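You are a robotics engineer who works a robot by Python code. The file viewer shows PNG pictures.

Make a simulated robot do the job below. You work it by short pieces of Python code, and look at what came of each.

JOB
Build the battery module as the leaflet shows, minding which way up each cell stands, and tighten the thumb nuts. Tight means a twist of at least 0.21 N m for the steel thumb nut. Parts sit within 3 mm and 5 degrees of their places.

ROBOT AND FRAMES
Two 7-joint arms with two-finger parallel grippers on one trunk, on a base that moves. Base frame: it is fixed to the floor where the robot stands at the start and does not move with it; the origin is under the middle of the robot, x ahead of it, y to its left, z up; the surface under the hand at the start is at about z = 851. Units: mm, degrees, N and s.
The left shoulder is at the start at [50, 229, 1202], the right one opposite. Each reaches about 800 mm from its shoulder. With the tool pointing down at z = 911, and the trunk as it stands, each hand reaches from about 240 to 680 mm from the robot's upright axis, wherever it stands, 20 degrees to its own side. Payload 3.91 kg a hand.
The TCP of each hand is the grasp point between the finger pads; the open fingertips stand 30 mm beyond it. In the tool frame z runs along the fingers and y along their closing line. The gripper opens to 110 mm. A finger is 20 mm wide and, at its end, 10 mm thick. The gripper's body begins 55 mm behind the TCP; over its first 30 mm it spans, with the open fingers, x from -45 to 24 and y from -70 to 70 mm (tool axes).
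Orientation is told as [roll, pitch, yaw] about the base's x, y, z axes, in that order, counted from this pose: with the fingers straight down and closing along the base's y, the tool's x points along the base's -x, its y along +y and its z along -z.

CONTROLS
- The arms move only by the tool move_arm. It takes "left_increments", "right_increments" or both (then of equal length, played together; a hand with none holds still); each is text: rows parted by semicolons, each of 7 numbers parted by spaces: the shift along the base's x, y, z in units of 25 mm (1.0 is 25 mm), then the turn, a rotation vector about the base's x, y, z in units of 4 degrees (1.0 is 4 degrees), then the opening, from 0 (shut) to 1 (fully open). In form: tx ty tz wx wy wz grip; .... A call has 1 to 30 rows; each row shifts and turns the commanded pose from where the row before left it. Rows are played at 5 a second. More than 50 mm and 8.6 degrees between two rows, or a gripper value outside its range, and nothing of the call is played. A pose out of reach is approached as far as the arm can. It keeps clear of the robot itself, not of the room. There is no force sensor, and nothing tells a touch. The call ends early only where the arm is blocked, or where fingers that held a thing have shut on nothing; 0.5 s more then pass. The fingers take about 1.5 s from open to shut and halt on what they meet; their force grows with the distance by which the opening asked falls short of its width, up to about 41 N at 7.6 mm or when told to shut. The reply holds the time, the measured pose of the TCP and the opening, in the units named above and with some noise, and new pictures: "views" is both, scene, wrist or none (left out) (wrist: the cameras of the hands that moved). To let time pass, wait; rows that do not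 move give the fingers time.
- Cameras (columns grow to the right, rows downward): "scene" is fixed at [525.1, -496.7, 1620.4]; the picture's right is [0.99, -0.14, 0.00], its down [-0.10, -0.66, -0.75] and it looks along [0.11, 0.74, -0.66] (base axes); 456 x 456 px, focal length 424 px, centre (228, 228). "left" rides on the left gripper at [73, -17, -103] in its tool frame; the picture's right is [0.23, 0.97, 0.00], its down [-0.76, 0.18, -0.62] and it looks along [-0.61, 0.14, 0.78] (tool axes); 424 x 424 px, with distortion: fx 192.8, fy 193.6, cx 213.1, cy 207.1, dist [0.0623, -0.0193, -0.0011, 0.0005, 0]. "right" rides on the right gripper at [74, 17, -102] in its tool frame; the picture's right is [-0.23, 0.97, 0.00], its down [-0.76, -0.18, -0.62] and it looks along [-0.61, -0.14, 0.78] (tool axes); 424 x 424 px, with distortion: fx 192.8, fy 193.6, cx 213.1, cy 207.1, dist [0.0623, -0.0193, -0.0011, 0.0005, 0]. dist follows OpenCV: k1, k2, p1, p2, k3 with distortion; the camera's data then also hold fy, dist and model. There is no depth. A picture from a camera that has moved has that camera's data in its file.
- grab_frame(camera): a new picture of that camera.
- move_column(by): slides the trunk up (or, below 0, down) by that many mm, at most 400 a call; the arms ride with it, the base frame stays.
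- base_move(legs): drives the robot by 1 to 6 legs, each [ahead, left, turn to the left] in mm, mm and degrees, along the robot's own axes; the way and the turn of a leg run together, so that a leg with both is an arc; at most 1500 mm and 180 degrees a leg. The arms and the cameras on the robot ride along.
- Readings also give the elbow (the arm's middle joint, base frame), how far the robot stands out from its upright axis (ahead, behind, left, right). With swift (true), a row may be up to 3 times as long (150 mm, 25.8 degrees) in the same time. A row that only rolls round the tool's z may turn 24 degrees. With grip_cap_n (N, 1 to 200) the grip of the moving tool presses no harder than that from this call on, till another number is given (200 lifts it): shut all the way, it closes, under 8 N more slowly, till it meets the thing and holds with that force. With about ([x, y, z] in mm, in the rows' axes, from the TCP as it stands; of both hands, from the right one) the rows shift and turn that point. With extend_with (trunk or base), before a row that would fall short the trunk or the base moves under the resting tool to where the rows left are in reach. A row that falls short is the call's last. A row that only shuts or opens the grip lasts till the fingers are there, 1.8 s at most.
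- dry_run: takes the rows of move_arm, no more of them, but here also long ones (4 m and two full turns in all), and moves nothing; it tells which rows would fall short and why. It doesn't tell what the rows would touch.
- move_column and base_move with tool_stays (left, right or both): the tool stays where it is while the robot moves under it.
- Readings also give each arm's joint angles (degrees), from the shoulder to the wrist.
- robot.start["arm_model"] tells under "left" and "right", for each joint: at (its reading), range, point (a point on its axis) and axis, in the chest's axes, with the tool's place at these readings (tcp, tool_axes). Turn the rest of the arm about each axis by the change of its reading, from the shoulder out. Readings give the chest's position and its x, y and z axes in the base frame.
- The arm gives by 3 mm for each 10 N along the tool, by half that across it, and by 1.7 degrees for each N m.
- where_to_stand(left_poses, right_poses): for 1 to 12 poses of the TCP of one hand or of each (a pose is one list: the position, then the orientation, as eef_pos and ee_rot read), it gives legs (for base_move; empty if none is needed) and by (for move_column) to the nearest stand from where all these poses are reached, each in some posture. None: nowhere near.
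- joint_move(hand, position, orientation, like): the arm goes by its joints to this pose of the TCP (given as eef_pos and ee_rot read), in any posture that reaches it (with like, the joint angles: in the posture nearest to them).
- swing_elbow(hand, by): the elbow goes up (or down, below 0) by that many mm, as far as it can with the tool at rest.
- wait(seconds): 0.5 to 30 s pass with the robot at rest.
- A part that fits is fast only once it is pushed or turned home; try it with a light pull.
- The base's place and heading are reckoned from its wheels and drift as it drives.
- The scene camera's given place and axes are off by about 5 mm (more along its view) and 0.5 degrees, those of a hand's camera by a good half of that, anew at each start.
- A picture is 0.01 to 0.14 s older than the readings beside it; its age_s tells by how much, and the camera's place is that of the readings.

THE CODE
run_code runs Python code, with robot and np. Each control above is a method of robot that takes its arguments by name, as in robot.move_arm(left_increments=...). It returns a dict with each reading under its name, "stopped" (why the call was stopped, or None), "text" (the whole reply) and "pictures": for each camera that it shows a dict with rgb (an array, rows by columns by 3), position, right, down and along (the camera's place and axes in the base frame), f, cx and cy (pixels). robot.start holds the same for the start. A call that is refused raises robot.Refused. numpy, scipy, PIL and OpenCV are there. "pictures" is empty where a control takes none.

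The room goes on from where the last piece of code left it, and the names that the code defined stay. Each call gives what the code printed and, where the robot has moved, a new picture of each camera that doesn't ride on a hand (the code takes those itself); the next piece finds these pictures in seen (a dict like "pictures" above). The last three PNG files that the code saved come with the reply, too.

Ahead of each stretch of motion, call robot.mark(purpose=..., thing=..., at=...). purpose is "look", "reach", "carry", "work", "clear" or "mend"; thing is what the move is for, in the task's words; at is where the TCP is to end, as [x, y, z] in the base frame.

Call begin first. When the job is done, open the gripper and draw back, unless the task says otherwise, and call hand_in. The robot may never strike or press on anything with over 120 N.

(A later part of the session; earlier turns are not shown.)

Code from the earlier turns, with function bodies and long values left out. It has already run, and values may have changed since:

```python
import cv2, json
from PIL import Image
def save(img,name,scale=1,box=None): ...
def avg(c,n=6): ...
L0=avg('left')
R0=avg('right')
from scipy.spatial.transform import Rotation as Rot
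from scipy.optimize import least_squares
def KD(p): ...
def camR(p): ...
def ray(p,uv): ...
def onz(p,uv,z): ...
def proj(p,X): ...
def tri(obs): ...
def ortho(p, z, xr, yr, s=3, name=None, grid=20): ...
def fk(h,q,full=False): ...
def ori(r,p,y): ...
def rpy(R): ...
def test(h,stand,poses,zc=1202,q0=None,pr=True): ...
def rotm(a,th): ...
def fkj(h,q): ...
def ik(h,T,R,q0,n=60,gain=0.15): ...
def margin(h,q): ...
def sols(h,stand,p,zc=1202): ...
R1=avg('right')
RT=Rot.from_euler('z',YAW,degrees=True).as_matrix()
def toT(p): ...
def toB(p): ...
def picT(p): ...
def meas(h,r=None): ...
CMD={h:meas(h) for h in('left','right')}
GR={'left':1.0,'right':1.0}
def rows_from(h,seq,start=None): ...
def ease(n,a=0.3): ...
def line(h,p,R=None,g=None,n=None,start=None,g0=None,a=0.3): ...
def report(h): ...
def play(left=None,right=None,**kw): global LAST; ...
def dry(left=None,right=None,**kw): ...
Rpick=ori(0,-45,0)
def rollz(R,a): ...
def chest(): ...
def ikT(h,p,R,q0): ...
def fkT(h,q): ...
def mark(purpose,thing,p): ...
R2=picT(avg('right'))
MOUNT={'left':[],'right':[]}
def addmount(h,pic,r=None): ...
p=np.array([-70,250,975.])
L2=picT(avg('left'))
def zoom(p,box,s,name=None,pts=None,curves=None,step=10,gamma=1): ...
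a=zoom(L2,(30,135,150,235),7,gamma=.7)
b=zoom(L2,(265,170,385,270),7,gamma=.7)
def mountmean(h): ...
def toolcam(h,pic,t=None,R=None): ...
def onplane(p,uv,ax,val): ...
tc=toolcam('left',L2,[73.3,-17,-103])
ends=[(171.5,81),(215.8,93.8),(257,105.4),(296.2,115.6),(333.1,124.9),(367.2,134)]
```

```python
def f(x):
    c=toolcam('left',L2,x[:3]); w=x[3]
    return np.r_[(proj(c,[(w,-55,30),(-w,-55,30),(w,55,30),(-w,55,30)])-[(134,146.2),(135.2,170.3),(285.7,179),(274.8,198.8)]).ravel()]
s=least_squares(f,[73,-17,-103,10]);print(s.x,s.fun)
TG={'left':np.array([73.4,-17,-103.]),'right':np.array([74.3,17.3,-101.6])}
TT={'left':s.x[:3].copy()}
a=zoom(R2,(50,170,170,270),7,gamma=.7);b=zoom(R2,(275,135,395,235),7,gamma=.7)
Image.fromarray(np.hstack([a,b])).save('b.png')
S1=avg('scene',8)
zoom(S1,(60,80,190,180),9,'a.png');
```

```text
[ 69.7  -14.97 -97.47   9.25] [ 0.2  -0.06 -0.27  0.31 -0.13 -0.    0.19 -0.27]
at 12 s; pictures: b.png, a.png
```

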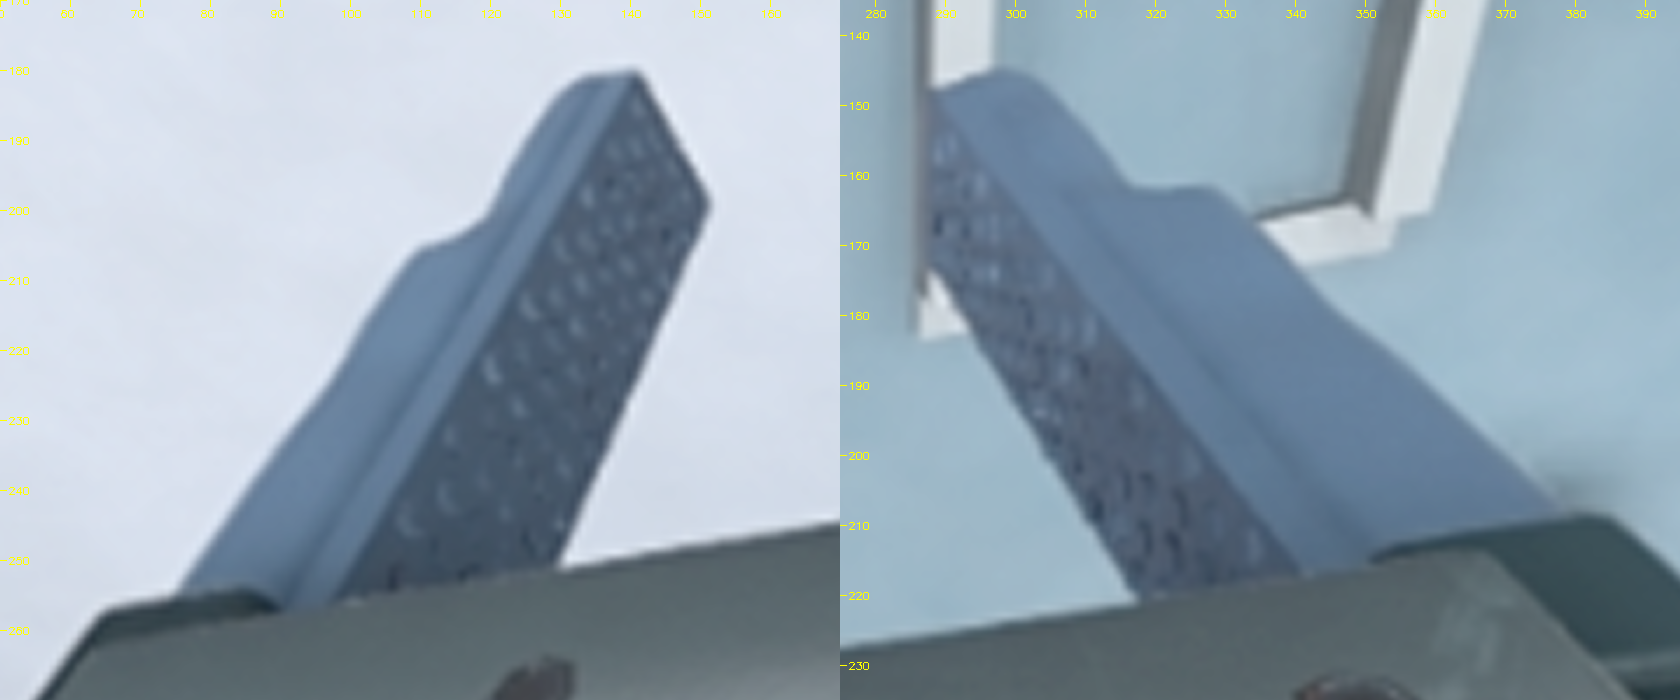

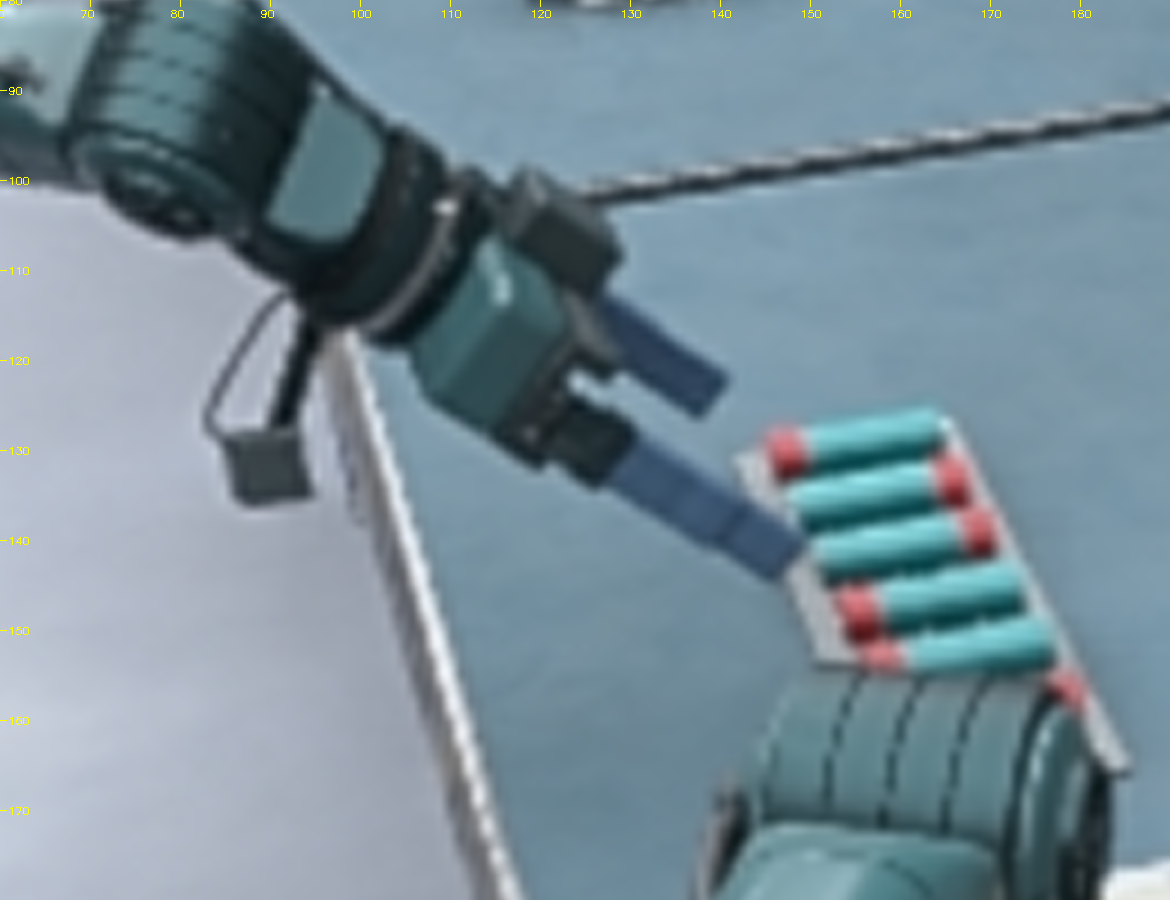

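```python
def f(x):
    c=toolcam('right',R2,x[:3]); w=x[3]
    return np.r_[(proj(c,[(w,-55,30),(-w,-55,30),(w,55,30),(-w,55,30)])-[(141,180),(151.5,199.4),(287.6,148),(287.3,173)]).ravel()]
s=least_squares(f,[73,17,-103,10]);print(s.x,s.fun);TT['right']=s.x[:3].copy()
def toolpose(h,pic):
    R=camR(pic)@mountmean(h)[1].T
    return pic['position']-R@TG[h],R
DR={'left':np.eye(3),'right':np.eye(3)}
def fix(h,pic,t=None,dR=None):
    p,R=toolpose(h,pic); q=dict(pic); q['position']=p+R@(TT[h] if t is None else t)
    q['right'],q['down'],q['along']=(camR(pic)@(DR[h] if dR is None else dR)).T
    return q
def look(h,n=5):
    pic=picT(avg(h,n)); addmount(h,pic); p,R=toolpose(h,pic)
    print(' by camera pose:',p,rpy(R),'err',p-CMD[h][0],np.degrees(Rot.from_matrix(R@CMD[h][1].T).as_rotvec()))
    return pic
play(left=line('left',(-24,245,915),Rpick,g=31/110,n=7))
L3=look('left')
zoom(L3,(70,110,424,250),4.8,'a.png');
```

```text
[  72.17   16.81 -100.73    9.67] [-0.08 -0.15  0.1   0.24  0.03  0.16 -0.05 -0.23]
left t 13.7 pos [-23.96 246.13 915.8 ] rpy [  0.1 -45.    0.2] open 31.4 err [0.04 1.13 0.8 ] [0.07 0.   0.27] 
  q [57.9, 39.9, -74.0, 96.6, 34.6, -52.4, 46.4] chest [36.1, 292.9, 1200.5] stopped None
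 by camera pose: [-23.86 245.29 916.18] [  0.09 -44.95   0.14] err [0.14 0.29 1.18] [0.06 0.05 0.2 ]
at 14 s; pictures: scene, a.png
```

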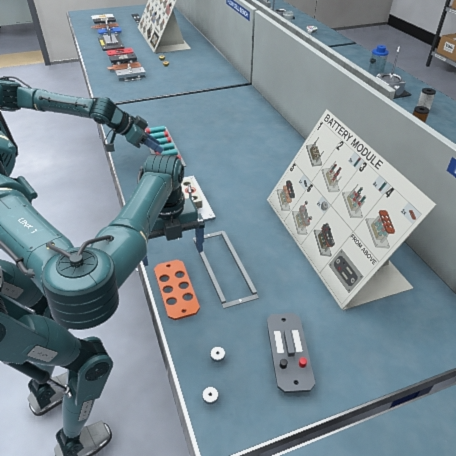

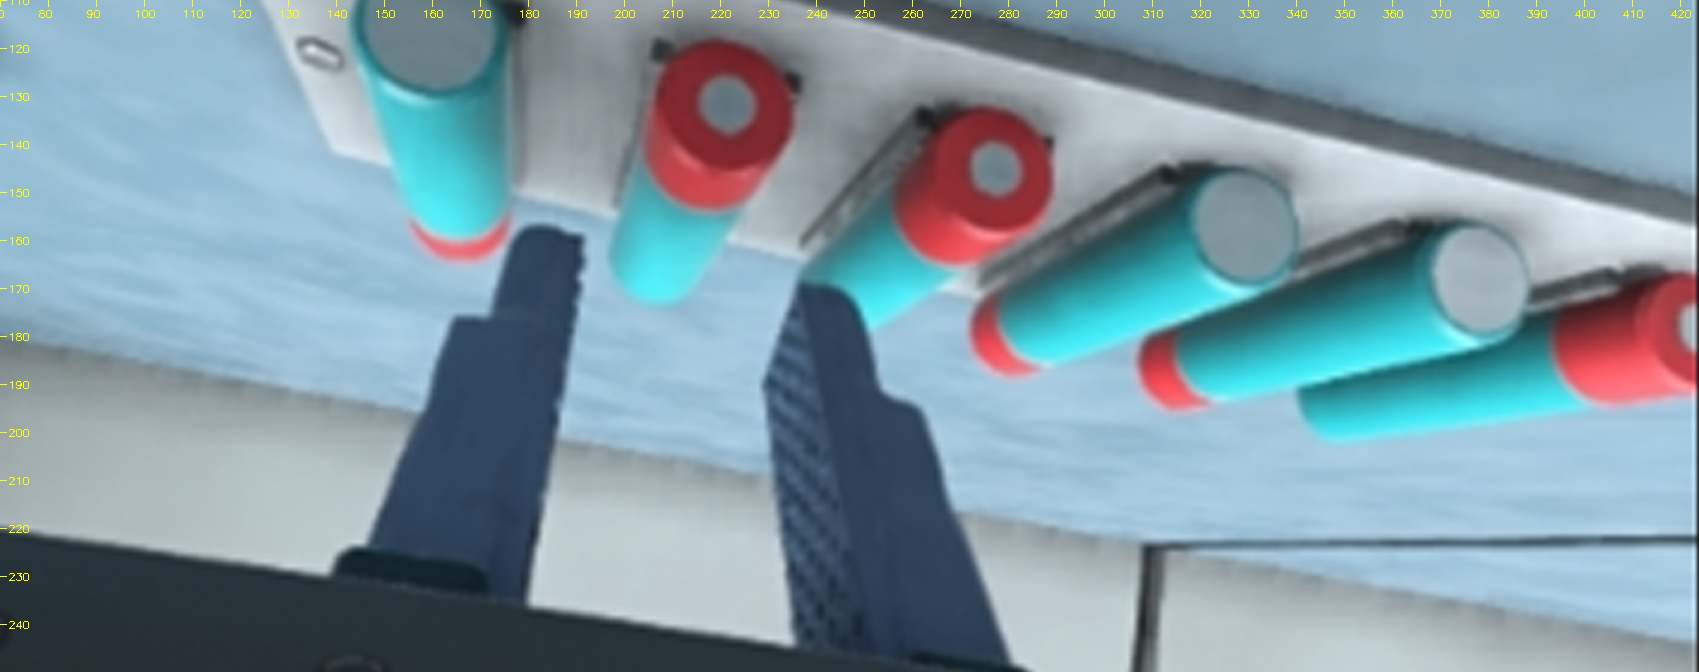

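```python
from scipy.ndimage import map_coordinates, gaussian_filter1d
def circ(c,n,r,N=48,a0=0,a1=360,u=None):
    n=np.array(n,float);n/=np.linalg.norm(n)
    if u is None: u=np.array([1.,0,0]) if abs(n[0])<.8 else np.array([0,1.,0])
    u=u-n*(u@n);u=u/np.linalg.norm(u);v=np.cross(n,u);a=np.radians(np.linspace(a0,a1,N))
    return np.array(c,float)+r*(np.outer(np.cos(a),u)+np.outer(np.sin(a),v))
def edges(pic,uv,w=2.5,minc=4):
    t=np.gradient(uv,axis=0);n=np.c_[t[:,1],-t[:,0]];n/=np.linalg.norm(n,axis=1,keepdims=True)+1e-9
    s=np.arange(-w,w+.01,.1);P=uv[:,None,:]+s[None,:,None]*n[:,None,:]
    im=pic['rgb'].astype(float)
    prof=np.stack([map_coordinates(im[...,c],[P[...,1],P[...,0]],order=3,mode='nearest') for c in range(3)],-1)
    g=np.linalg.norm(np.gradient(prof,axis=1),axis=2)*10
    g=gaussian_filter1d(g,3,axis=1,mode='nearest');i=g.argmax(1)
    ok=(i>1)&(i<len(s)-2)&(g.max(1)>minc)&(uv.min(1)>1)&(uv.max(1)<im.shape[0]-2)
    return (uv+s[i][:,None]*n),n,ok
def circ2d(pic,c,n,r,w=2.5,a0=0,a1=360,it=3):
    # fit image shift+scale of a projected circle; returns centre pixel, scale, rms
    uv=proj(pic,circ(c,n,r,48,a0,a1));c0=proj(pic,c)[0];x=np.array([0,0,1.])
    for k in range(it):
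        cur=c0+x[:2]+(uv-c0)*x[2];E,N,ok=edges(pic,cur,w if k==0 else min(w,1.5))
        if ok.sum()<8: return None
        s=least_squares(lambda x:(((c0+x[:2]+(uv-c0)*x[2])-E)*N).sum(1)[ok],x,loss='cauchy',f_scale=.25);x=s.x
    return c0+x[:2],x[2],np.median(np.abs(s.fun))
A,B=fix('left',L2),fix('left',L3)
e3=[None,(221.3,131.6),(277.3,145),(329.4,157.2),(378,168)]
for k in range(1,5):
    X,res=tri([(A,ends[k]),(B,e3[k])]);rr=4.2 if k<3 else 9.5
    a=circ2d(A,X,(1,0,0),rr,1.5);b=circ2d(B,X,(1,0,0),rr,1.5)
    print(k,X,res,'|',tri([(A,a[0]),(B,b[0])]),a[1]*rr,b[1]*rr)
zoom(L3,(90,60,300,200),7,'a.png');
```

```text
1 [-20.29 244.99 869.77] [array([ 0.16, -0.03]), array([-0.23,  0.04])] | (array([-21.26, 245.1 , 870.21]), [array([ 0.06, -0.01]), array([-0.08,  0.01])]) 4.101329032398627 4.072584079098236
2 [-17.97 286.45 868.52] [array([-0.04,  0.03]), array([ 0.05, -0.03])] | (array([-18.14, 286.71, 868.48]), [array([-0.25,  0.18]), array([ 0.37, -0.22])]) 4.131811896114771 4.027474563970039
3 [-16.21 328.79 867.61] [array([-0.34,  0.3 ]), array([ 0.52, -0.35])] | (array([-16.67, 328.59, 867.95]), [array([-0.48,  0.42]), array([ 0.73, -0.48])]) 9.637689033437102 9.222529653707582
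4 [-14.39 371.47 866.53] [array([-0.51,  0.45]), array([ 0.79, -0.51])] | (array([-15.47, 370.52, 867.17]), [array([-0.48,  0.42]), array([ 0.74, -0.47])]) 9.787551231462986 8.401517570712183
at 14 s; pictures: a.png
```

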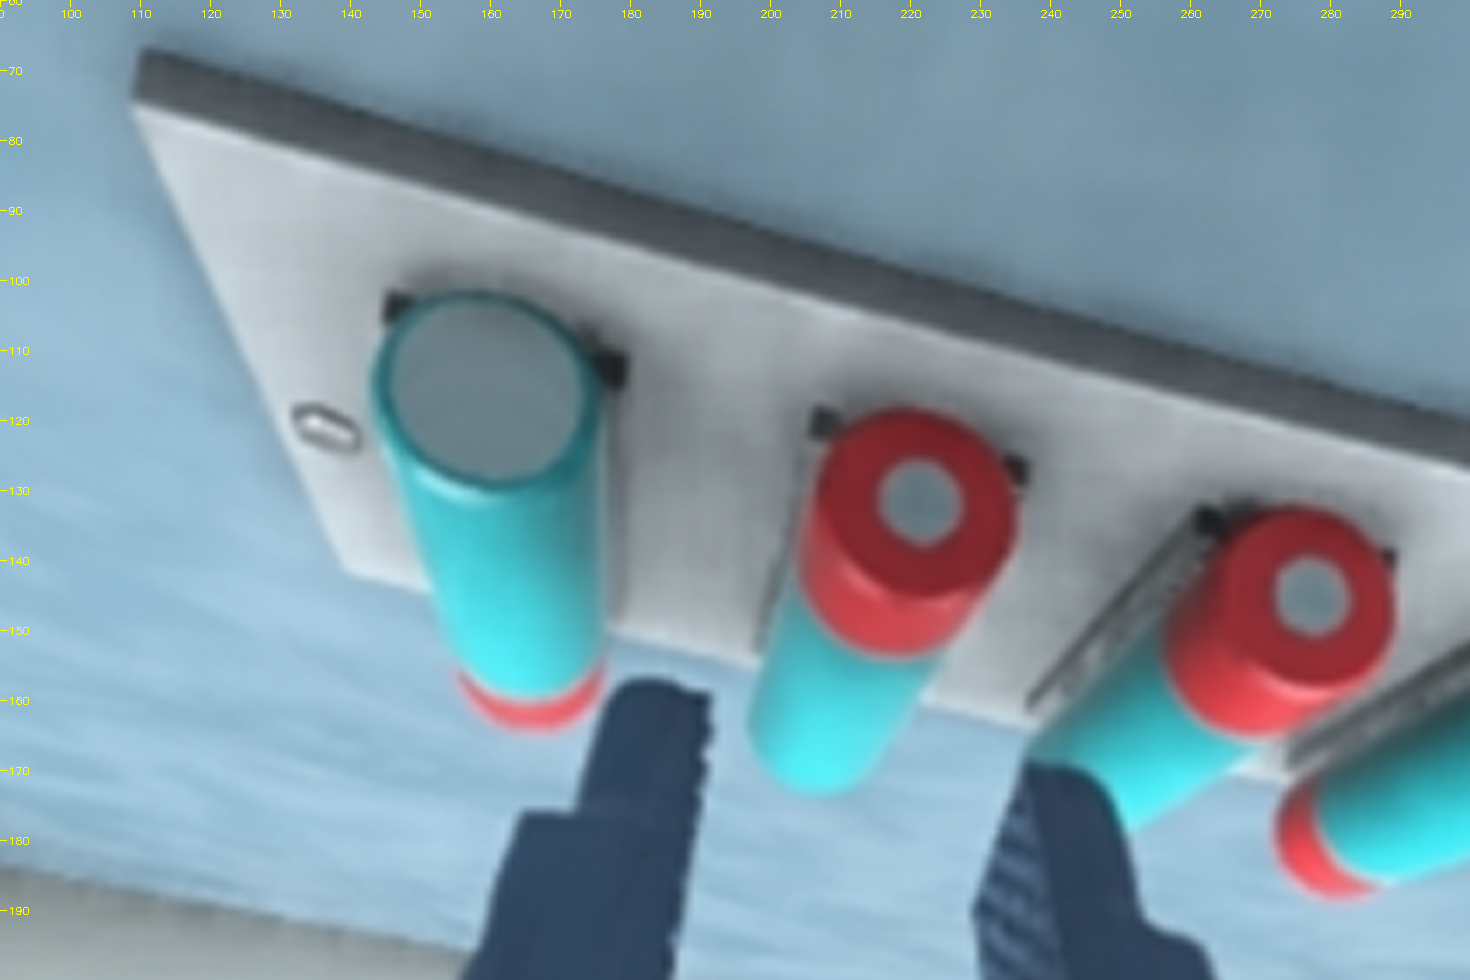

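```python
e3[0]=(159.3,115.7)
for z in (866.5,868,869.5):
    X=onz(B,e3,z);print(z,X[:,0],np.diff(X[:,1]),X[1]); X=onz(A,ends,z);print('   ',X[:,0],np.diff(X[:,1]),X[1])
    X=onz(B,e3[0],z)[0];print('  r0',circ2d(B,X,(1,0,0),9.5,1.2))
print('corner bottom',tri([(A,(138.3,43.5)),(B,(110.5,66.3))]))
print('corner top',tri([(A,(137,49.2)),(B,(108.5,74.3))]))
print('corner far',tri([(A,(151.5,111.7)),(B,(139,141.3))]))
print('screw',tri([(A,(152,89.7)),(B,(136.5,121))]))
print('cell0',tri([(A,ends[0]),(B,e3[0])]))
for p in (L2,L3): print(toolpose('left',p)[0],rpy(toolpose('left',p)[1]))
for t,R in MOUNT['left']: print(t,Rot.from_matrix(R).as_rotvec(degrees=True))
c=toolcam('left',L3,TT['left']);print(onplane(c,[(191.3,159),(236.5,168.6)],2,30))
save(L3['rgb'],'l.png',2.5)
```

```text
866.5 [-14.81 -14.39 -14.18 -13.51 -13.33] [42.51 42.26 42.38 41.47] [-14.39 245.88 866.5 ]
    [-15.96 -15.78 -15.29 -15.27 -15.18 -14.09] [42.01 42.16 42.33 41.74 41.26] [-15.78 245.13 866.5 ]
  r0 (array([158.43, 115.24]), np.float64(0.9975096659902319), np.float64(0.10474278022511932))
868 [-17.56 -17.15 -16.95 -16.29 -16.11] [41.59 41.35 41.47 40.57] [-17.15 245.53 868.  ]
    [-17.98 -17.8  -17.31 -17.29 -17.21 -16.12] [41.53 41.67 41.84 41.25 40.78] [-17.8  245.01 868.  ]
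  r0 (array([159.27, 115.46]), np.float64(1.0091111457821837), np.float64(0.19760896012329435))
869.5 [-20.31 -19.9  -19.71 -19.07 -18.89] [40.67 40.43 40.55 39.68] [-19.9  245.19 869.5 ]
    [-20.   -19.82 -19.34 -19.32 -19.23 -18.16] [41.04 41.18 41.35 40.77 40.3 ] [-19.82 244.88 869.5 ]
  r0 (array([159.19, 115.43]), np.float64(0.984415484044734), np.float64(0.17819713570939522))
corner bottom (array([-24.8 , 173.01, 849.68]), [array([0.49, 0.81]), array([-0.82, -1.1 ])])
corner top (array([-24.48, 172.78, 854.65]), [array([0.47, 0.73]), array([-0.78, -0.98])])
corner far (array([ 62.5 , 172.21, 856.46]), [array([0.28, 0.18]), array([-0.36, -0.19])])
screw (array([ 16.24, 180.08, 858.41]), [array([0.51, 0.4 ]), array([-0.71, -0.47])])
cell0 (array([-18.25, 203.81, 868.3 ]), [array([0.29, 0.19]), array([-0.42, -0.23])])
[-71.5  249.88 976.21] [  0.   -45.06   0.34]
[-23.86 245.29 916.18] [  0.09 -44.95   0.14]
[  73.85  -15.47 -102.53] [-32.45 -25.72  73.86]
[  74.42  -17.35 -102.33] [-32.55 -25.87  73.79]
[  74.25  -17.94 -104.4 ] [-32.54 -25.82  73.68]
[  72.98  -17.7  -103.28] [-32.4  -25.81  73.83]
[[  9.24 -16.65  30.  ]
 [  9.38  16.52  30.  ]]
at 14 s; pictures: l.png
```

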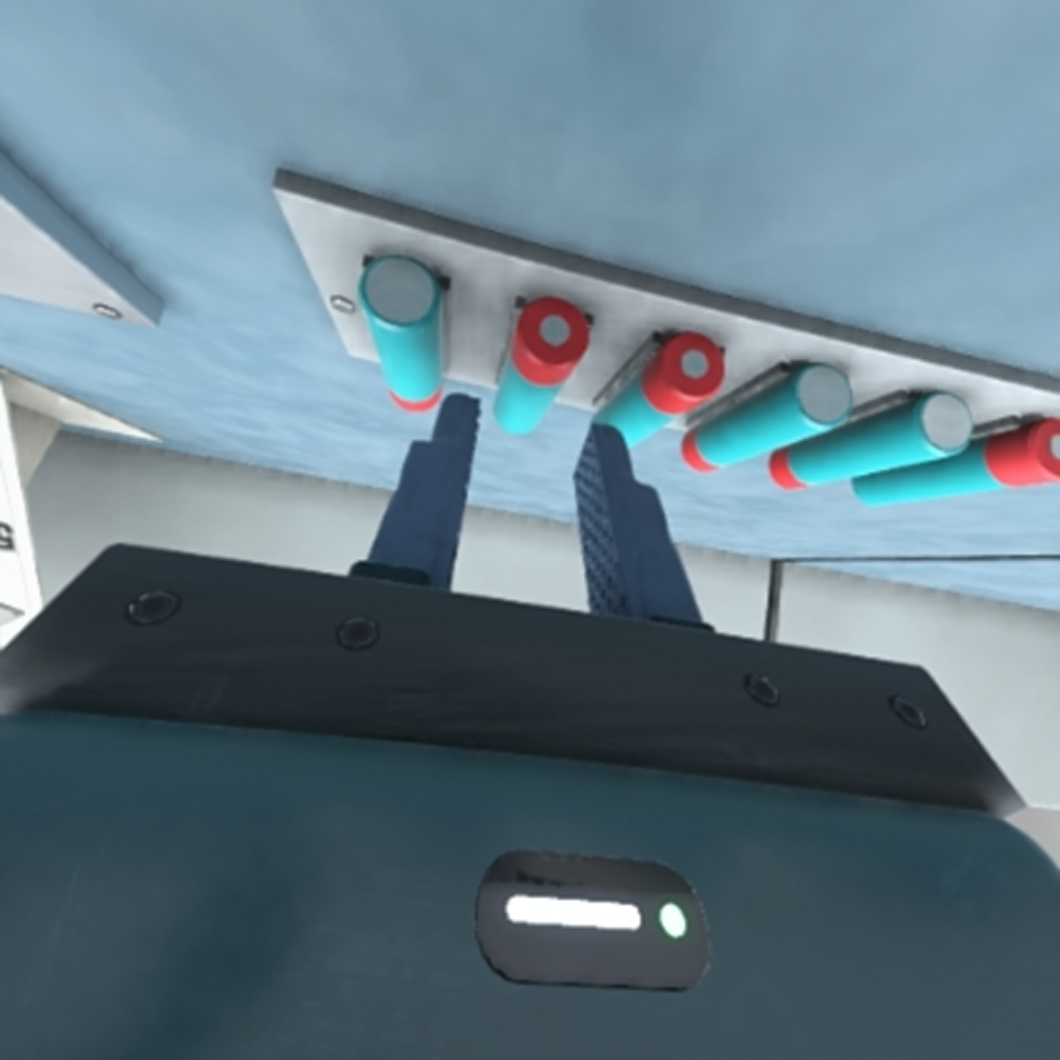

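```python
def f(x):
    c=toolcam('left',L2,x[:3]); w=x[3];a=54.95+x[4];b=15.65+x[4]
    return np.r_[(proj(c,[(w,-a,30),(-w,-a,30),(w,a,30),(-w,a,30),(w,-b,30),(w,b,30),(-w,b,30)])-[(134,146.2),(135.2,170.3),(285.7,179),(274.8,198.8),(191.3,159),(236.5,168.6),(228.8,189.8)]).ravel()]
s=least_squares(f,[73,-17,-103,10,0]);print(s.x,s.fun);TT['left']=s.x[:3].copy();dl=s.x[4]
def f(x):
    c=toolcam('right',R2,x[:3]); w=x[3];a=55+dl
    return np.r_[(proj(c,[(w,-a,30),(-w,-a,30),(w,a,30),(-w,a,30)])-[(141,180),(151.5,199.4),(287.6,148),(287.3,173)]).ravel()]
s=least_squares(f,[73,17,-103,10]);print(s.x);TT['right']=s.x[:3].copy()
B=fix('left',L3);A=fix('left',L2)
for z in (867.5,868.5): X=onz(B,e3,z);print(X[1],np.diff(X[:,1]))
X=onz(B,e3,868)[1]
# axis direction check from the far end
for L in (70,):
    for p in (A,B):
        X1=onz(p,ends[1] if p is A else e3[1],868)[0]
        c=circ2d(p,X1+[L,0,0],(1,0,0),10.3,2,10,170);print(X1,onplane(p,c[0],0,X1[0]+L),c)
CORN=np.array([10,0,30.])
tgt=np.array([X[0]+10.5,X[1],862.0])-Rpick@CORN;print(tgt)
play(left=line('left',tgt-[0,0.5,0.9],Rpick,n=5))
L4=look('left');zoom(L4,(130,120,300,230),8,'a.png');
```

```text
[  71.14  -15.17 -100.1     9.49    1.17] [ 0.14 -0.09 -0.31  0.42 -0.17 -0.03  0.11 -0.18  0.11 -0.06 -0.21  0.06  0.36 -0.13]
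[  73.71   17.17 -103.52    9.88]
[-17.54 245.63 867.5 ] [42.42 42.17 42.29 41.38]
[-19.38 245.4  868.5 ] [41.8  41.56 41.68 40.78]
[-19.54 244.86 868.  ] [[ 50.46 243.8  867.72]] (array([205.46, 129.76]), np.float64(0.9503364635689869), np.float64(0.10182305277134931))
[-18.46 245.51 868.  ] [[ 51.54 244.53 867.25]] (array([206.81, 163.08]), np.float64(1.0319076151572049), np.float64(0.10343527253877997))
[-22.1  245.51 890.28]
left t 15.0 pos [-21.91 243.25 890.4 ] rpy [ -0.  -45.    0.2] open 31.4 err [ 0.19 -1.77  1.02] [-0.   0.   0.2] 
  q [55.5, 38.3, -74.5, 93.3, 32.1, -49.5, 46.7] chest [36.2, 292.9, 1200.5] stopped None
 by camera pose: [-21.54 244.28 890.08] [ -0.03 -45.01   0.28] err [ 0.57 -0.73  0.69] [-0.02 -0.01  0.26]
at 15 s; pictures: scene, a.png
```

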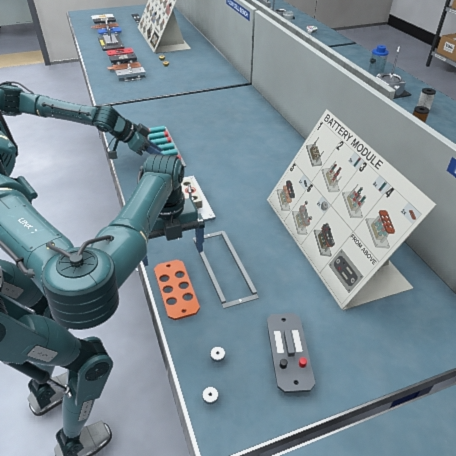

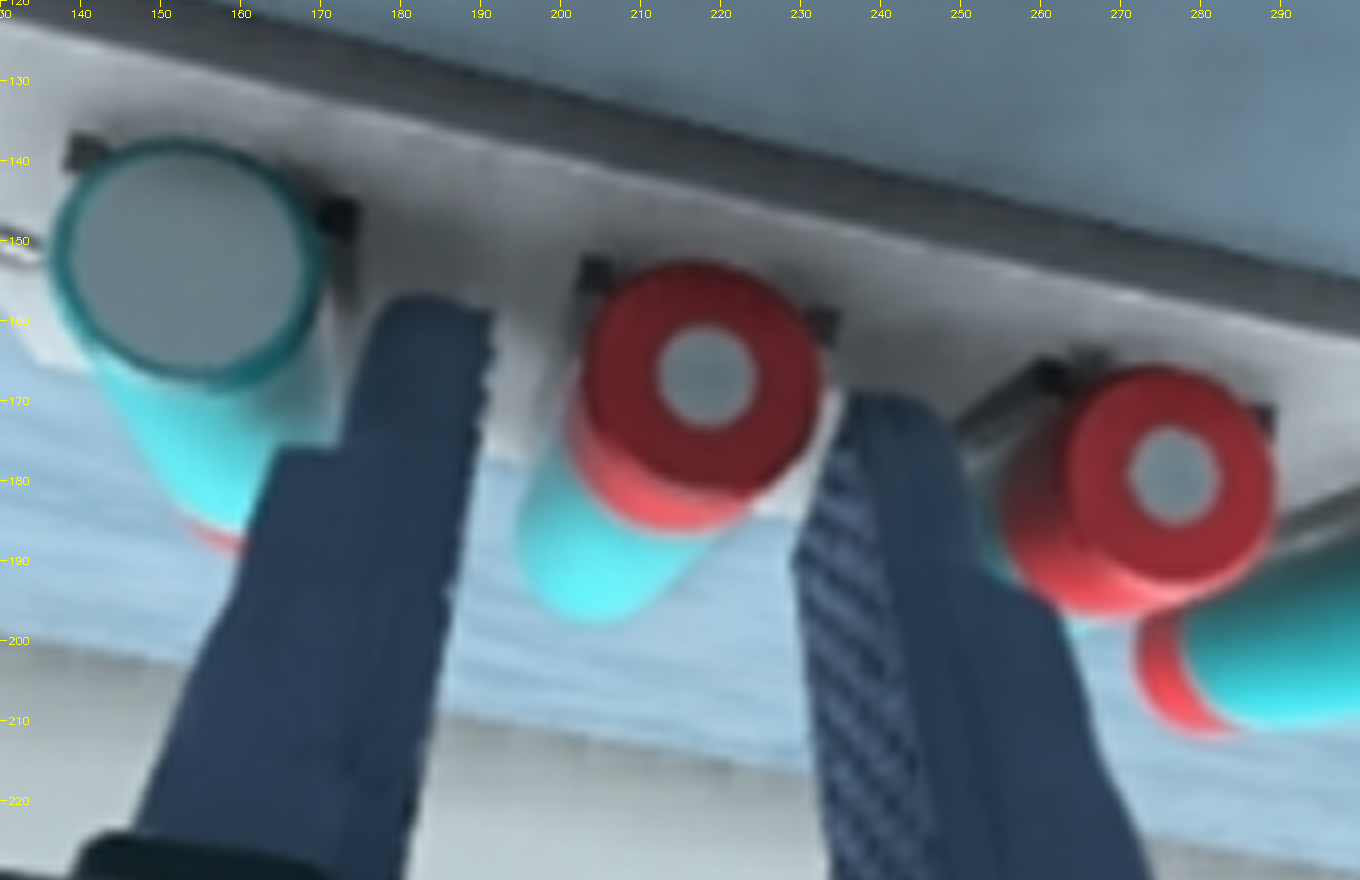

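```python
C=fix('left',L4);p,R=toolpose('left',L4)
e4=[(153.3,152.6),(218.3,167),(276.7,179.2)]
for k in range(3): print(tri([(A,ends[k]),(B,e3[k]),(C,e4[k])]))
for x in (-17,-19,-21):
    X=onplane(C,e4,0,x);print(X[1],np.diff(X[:,1]),'rail top',onplane(C,[(204.5,156.5),(233,162.8)],0,x+5)[:,1:].ravel(),'rail foot',onplane(C,[(204.7,152),(233,158.5)],0,x+5)[:,2], 'r',10.5*circ2d(C,X[1]+[1,0,0],(1,0,0),10.5,1.5)[1])
print('corner',p+R@CORN)
```

```text
(array([-19.58, 203.45, 868.13]), [array([0.42, 0.38]), array([-0.09, -0.41]), array([-0.55, -0.03])])
(array([-20.36, 245.3 , 868.66]), [array([0.5 , 0.19]), array([ 0.12, -0.51]), array([-0.83,  0.27])])
(array([-19.71, 286.94, 868.4 ]), [array([0.34, 0.  ]), array([ 0.37, -0.45]), array([-0.88,  0.38])])
[-17.   246.29 867.21] [43.04 42.55] rail top [236.18 860.23 256.98 860.2 ] rail foot [857.03 857.11] r 10.539767365471164
[-19.   246.01 867.9 ] [42.35 41.87] rail top [236.06 861.   256.55 860.97] rail foot [857.85 857.93] r 10.369147163043491
[-21.   245.73 868.59] [41.67 41.19] rail top [235.94 861.77 256.11 861.74] rail foot [858.67 858.75] r 10.200545946187791
corner [ -7.39 244.34 861.79]
at 15 s; pictures: none, as the robot has not moved
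```

```python
Rpick=ori(0,-45,-0.7)
p=CMD['left'][0]+[-0.5,1.6,0]
play(left=[(p,Rpick,27/110),(p,Rpick,0)])
L5=look('left')
mark('carry','first cell, red end up, to the back middle socket',(-4,0,940))
play(left=line('left',p+[0,0,25],n=4))
L6=look('left')
Image.fromarray(np.hstack([zoom(q,(165,130,265,230),8) for q in (L5,L6)])).save('a.png')
```

```text
left t 16.1 pos [-21.89 245.29 890.  ] rpy [ -0.  -44.8  -0.8] open 19.6 err [ 0.71 -1.33  0.62] [ 0.   0.2 -0.1] 
  q [55.7, 38.9, -74.6, 93.3, 33.2, -48.5, 45.2] chest [36.2, 292.9, 1200.5] stopped None
 by camera pose: [-21.19 246.96 890.66] [ -0.05 -44.86  -0.71] err [1.41 0.34 1.27] [-0.03  0.14 -0.05]
left t 17.3 pos [-23.42 247.24 913.4 ] rpy [  0.1 -44.8  -0.8] open 19.6 err [-0.82  0.63 -0.98] [ 0.07  0.2  -0.03] 
  q [58.6, 40.4, -75.1, 96.0, 35.9, -50.9, 45.3] chest [36.2, 293.0, 1200.4] stopped None
 by camera pose: [-23.86 247.74 913.14] [  0.01 -44.75  -0.7 ] err [-1.26  1.13 -1.25] [0.01 0.25 0.  ]
at 17 s; pictures: scene, a.png
```

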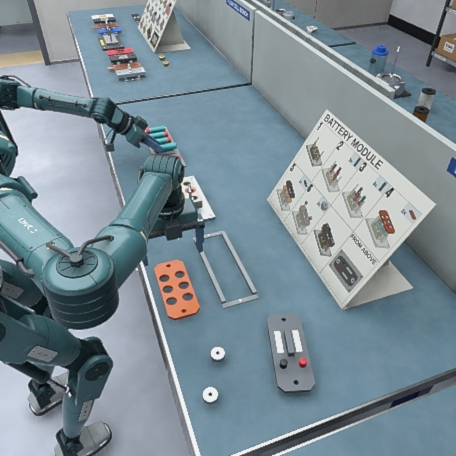

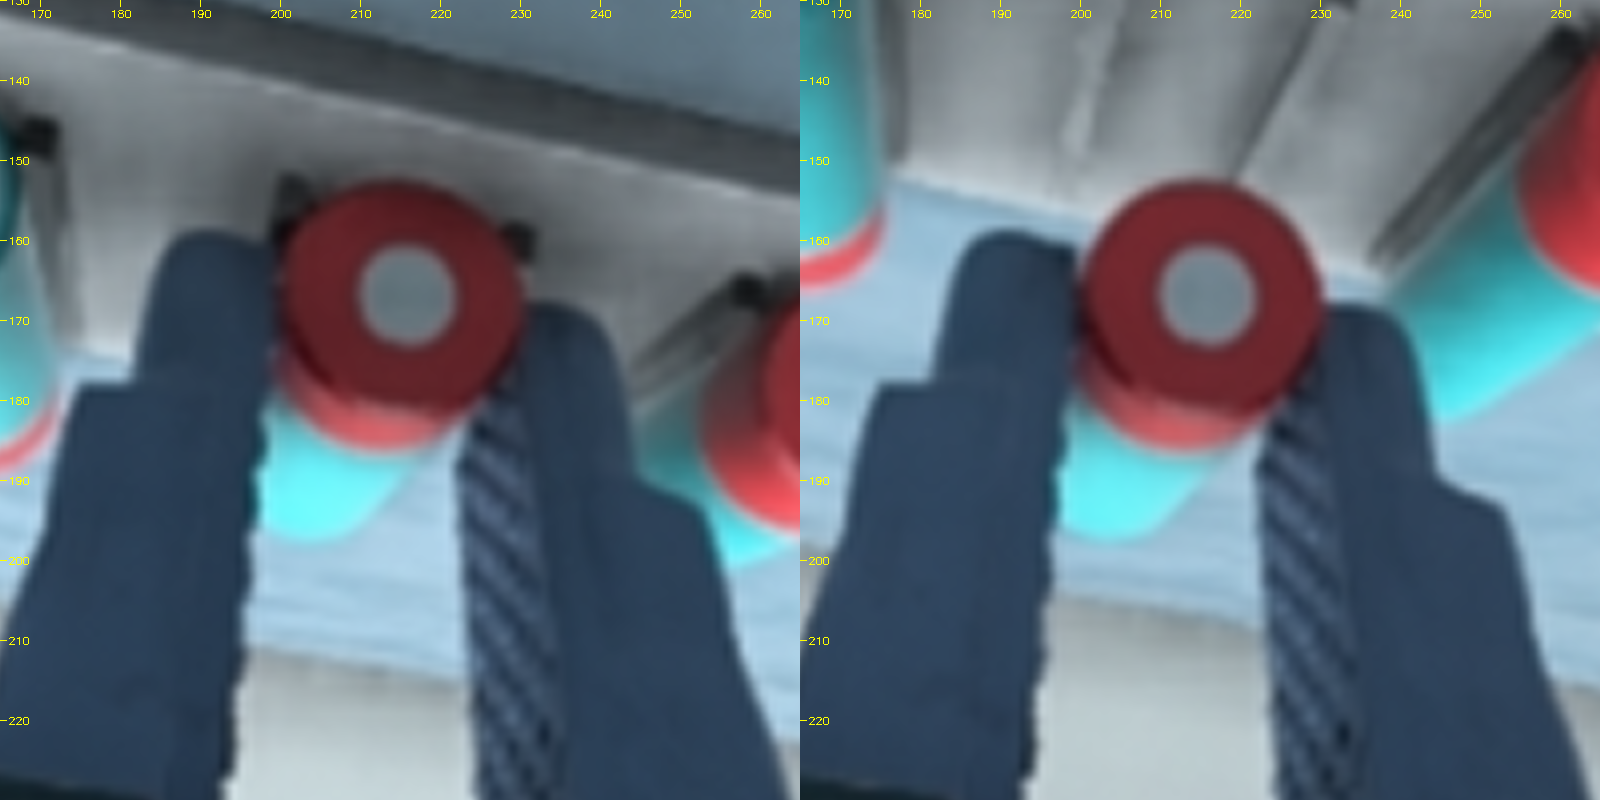

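```python
from scipy.interpolate import BSpline
def curve(pts,s):
    pts=np.array(pts,float);k=min(3,len(pts)-1);n=len(pts)
    t=np.r_[np.zeros(k),np.linspace(0,1,n-k+1),np.ones(k)];sp=BSpline(t,pts,k)
    u=np.linspace(0,1,500);P=sp(u);L=np.r_[0,np.cumsum(np.linalg.norm(np.diff(P,axis=0),axis=1))]
    return sp(np.interp(np.array(s)*L[-1],L,u))
def rollpath(h,pts,R1,roll,n,g=None,gspan=(0,1),a=.3,ar=.12,rspan=None):
    p0,R0_=CMD[h];P=curve([p0]+list(pts),ease(n,a))
    i0,i1=rspan or (0,n)
    sr=np.r_[np.zeros(i0),ease(i1-i0,ar),np.ones(n-i1)]
    w=Rot.from_matrix(R1@rollz(R0_,roll).T).as_rotvec();g0=GR[h];g=g0 if g is None else g
    sg=np.clip((np.arange(1,n+1)/n-gspan[0])/(gspan[1]-gspan[0]),0,1)
    return [(P[i],Rot.from_rotvec(w*sr[i]).as_matrix()@rollz(R0_,roll*sr[i]),g0+(g-g0)*sg[i]) for i in range(n)]
Rplace=ori(0,45,179.5)
CB=np.array([10,0,30.])+6*np.array([-1,0,-1])/2**.5+60*np.array([-1,0,1])/2**.5
s=rollpath('left',[(-23,246,1000),(-18,190,1065),(-6,30,1065),(-4,0,1045),(-4,0,1025)],Rplace,180,25)
for p,R,g in s: print(p.round(),(p+R@CB).round(),end=' | ')
dry(left=s)
```

```text
[-23. 247. 916.] [ 52. 245. 893.] | [-23. 247. 920.] [ 51. 242. 897.] | [-23. 246. 927.] [ 51. 238. 904.] | [-23. 246. 936.] [ 50. 232. 912.] | [-23. 245. 949.] [ 48. 226. 923.] | [-22. 242. 963.] [ 46. 220. 936.] | [-22. 238. 981.] [ 44. 212. 951.] | [ -22.  231. 1000.] [ 42. 201. 967.] | [ -21.  221. 1017.] [ 40. 188. 981.] | [ -20.  206. 1032.] [ 37. 172. 993.] | [ -18.  189. 1043.] [  35.  153. 1000.] | [ -17.  171. 1051.] [  33.  134. 1005.] | [ -15.  151. 1057.] [  31.  114. 1007.] | [ -14.  131. 1060.] [  29.   95. 1007.] | [ -12.  110. 1062.] [  27.   76. 1005.] | [ -11.   90. 1063.] [  25.   57. 1002.] | [  -9.   69. 1062.] [ 23.  40. 998.] | [  -8.   49. 1060.] [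 22.  23. 993.] | [  -6.   32. 1057.] [ 21.  10. 988.] | [  -5.   18. 1052.] [ 20.   0. 981.] | [  -5.    8. 1045.] [ 19.  -5. 972.] | [  -4.    2. 1037.] [ 19.  -6. 963.] | [  -4.    0. 1030.] [ 18.  -3. 956.] | [  -4.    0. 1026.] [ 18.  -1. 952.] | [  -4.    0. 1025.] [ 18.  -0. 951.] | every row is in reach
at 17 s; pictures: scene
```

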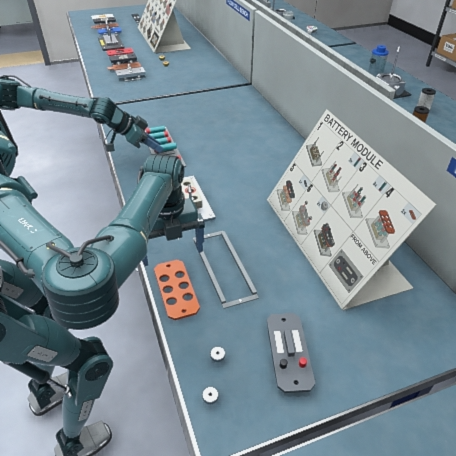

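```python
play(left=s)
L7=look('left');save(L7['rgb'],'l.png',2);zoom(L7,(110,100,310,250),7,'a.png');
```

```text
left t 22.8 pos [  -3.52   -0.69 1026.7 ] rpy [  0.1  44.9 179.7] open 19.6 err [ 0.48 -0.69  1.7 ] [-0.07  0.1   0.13] 
  q [103.1, 2.4, -111.5, 92.7, 53.9, -58.6, -91.0] chest [36.3, 292.8, 1200.3] stopped None
 by camera pose: [  -3.75   -0.4  1026.7 ] [  0.01  44.81 179.66] err [ 0.25 -0.4   1.7 ] [-0.01  0.19  0.15]
at 23 s; pictures: scene, l.png, a.png
```

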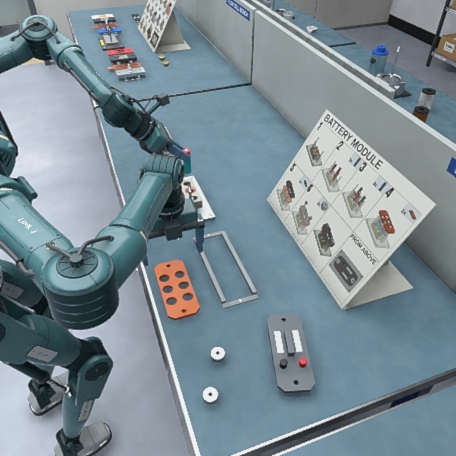

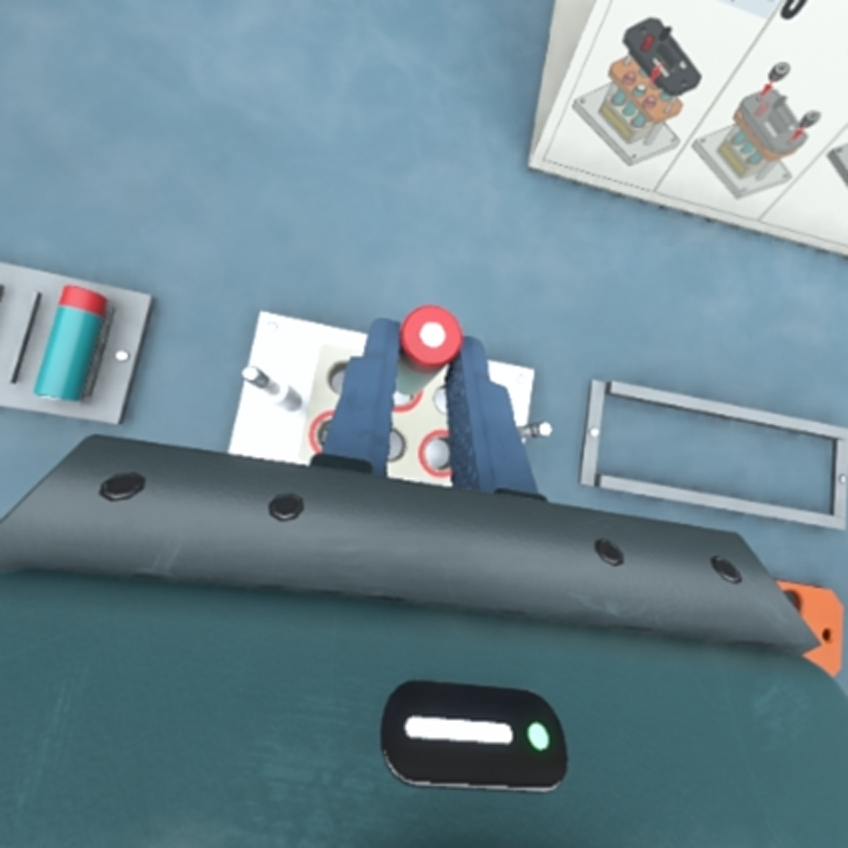

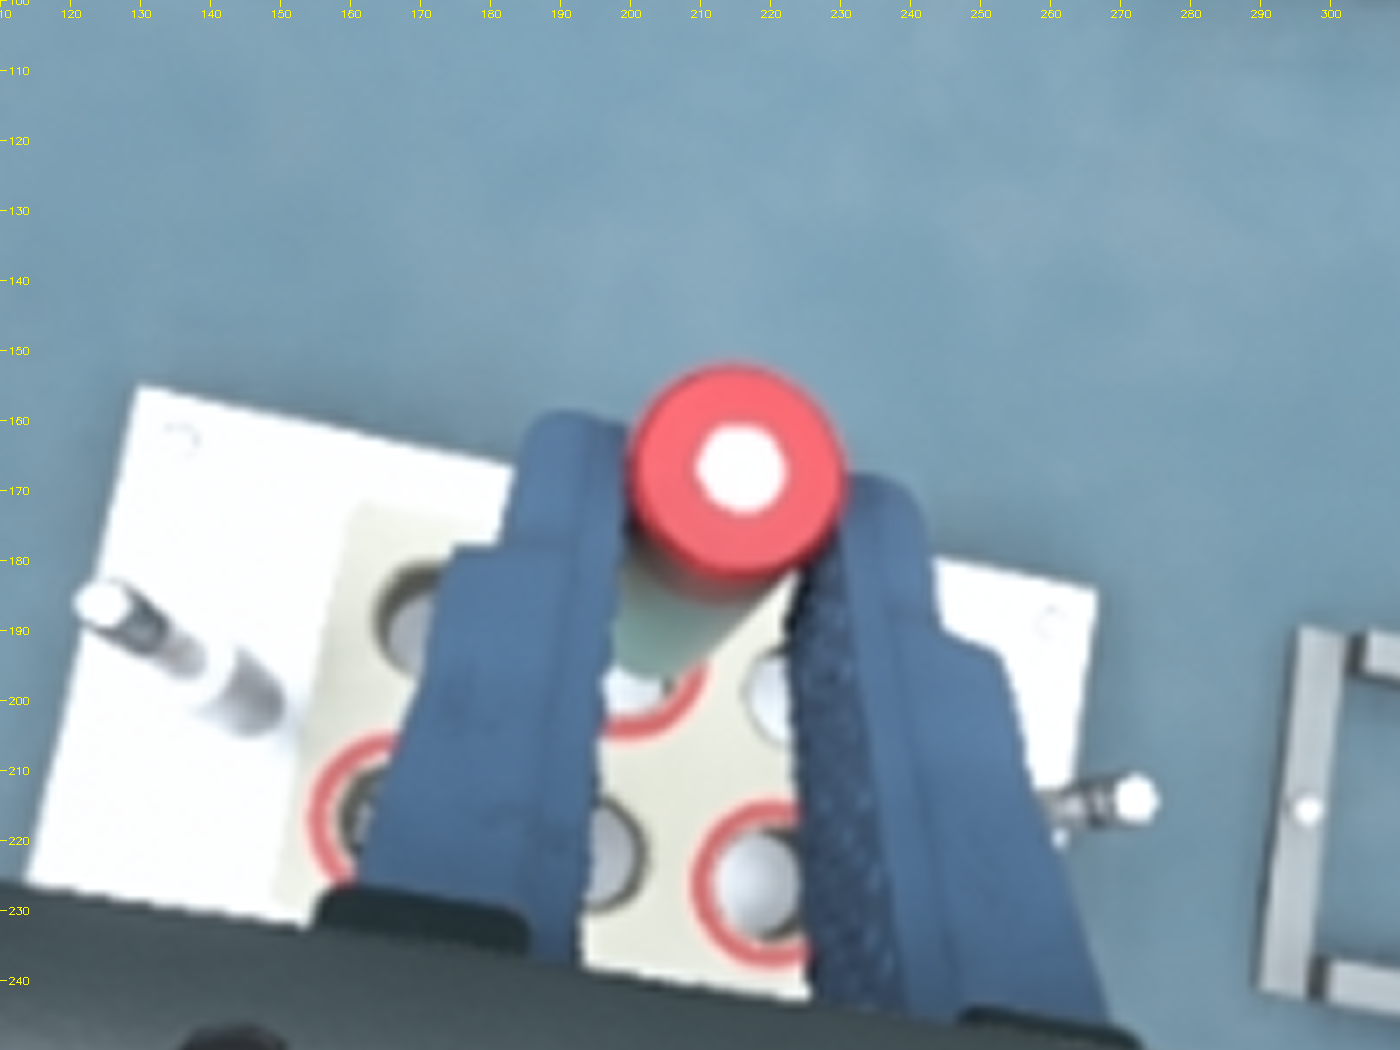

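```python
V0=fix('left',picT(L0));V1=fix('right',picT(R1));V7=fix('left',L7)
Image.fromarray(np.hstack([zoom(V0,(160,165,260,235),8),zoom(V1,(110,132,220,202),8)])).save('a.png')
for z in (859,861,863): print(z,onz(V7,[(129.6,154.8),(266.8,184.3)],z))
for z in (885,890): print(z,onz(V7,[(220.3,226.2),(194.3,221.8),(171.6,188.5),(166,216.7),(225,199.8)],z))
print(onz(V7,[(124.3,186.3),(272.4,214)],961))
print(onz(V7,[(61,177.7)],858.4))
zoom(fix('left',L2),(0,0,110,160),6,'b.png');
```

```text
859 [[  64.71  104.9   859.  ]
 [  62.68 -107.22  859.  ]]
861 [[  64.1   104.28  861.  ]
 [  62.09 -106.38  861.  ]]
863 [[  63.49  103.66  863.  ]
 [  61.49 -105.53  863.  ]]
885 [[-16.07 -37.25 885.  ]
 [-15.87  -0.87 885.  ]
 [ 23.25  36.63 885.  ]
 [-15.21  37.08 885.  ]
 [ 21.35 -38.24 885.  ]]
890 [[-16.21 -36.25 890.  ]
 [-16.01  -0.57 890.  ]
 [ 22.35  36.22 890.  ]
 [-15.37  36.66 890.  ]
 [ 20.49 -37.23 890.  ]]
[[  3.57  72.01 961.  ]
 [  2.66 -74.11 961.  ]]
[[ 14.59 181.89 858.4 ]]
at 23 s; pictures: a.png, b.png
```

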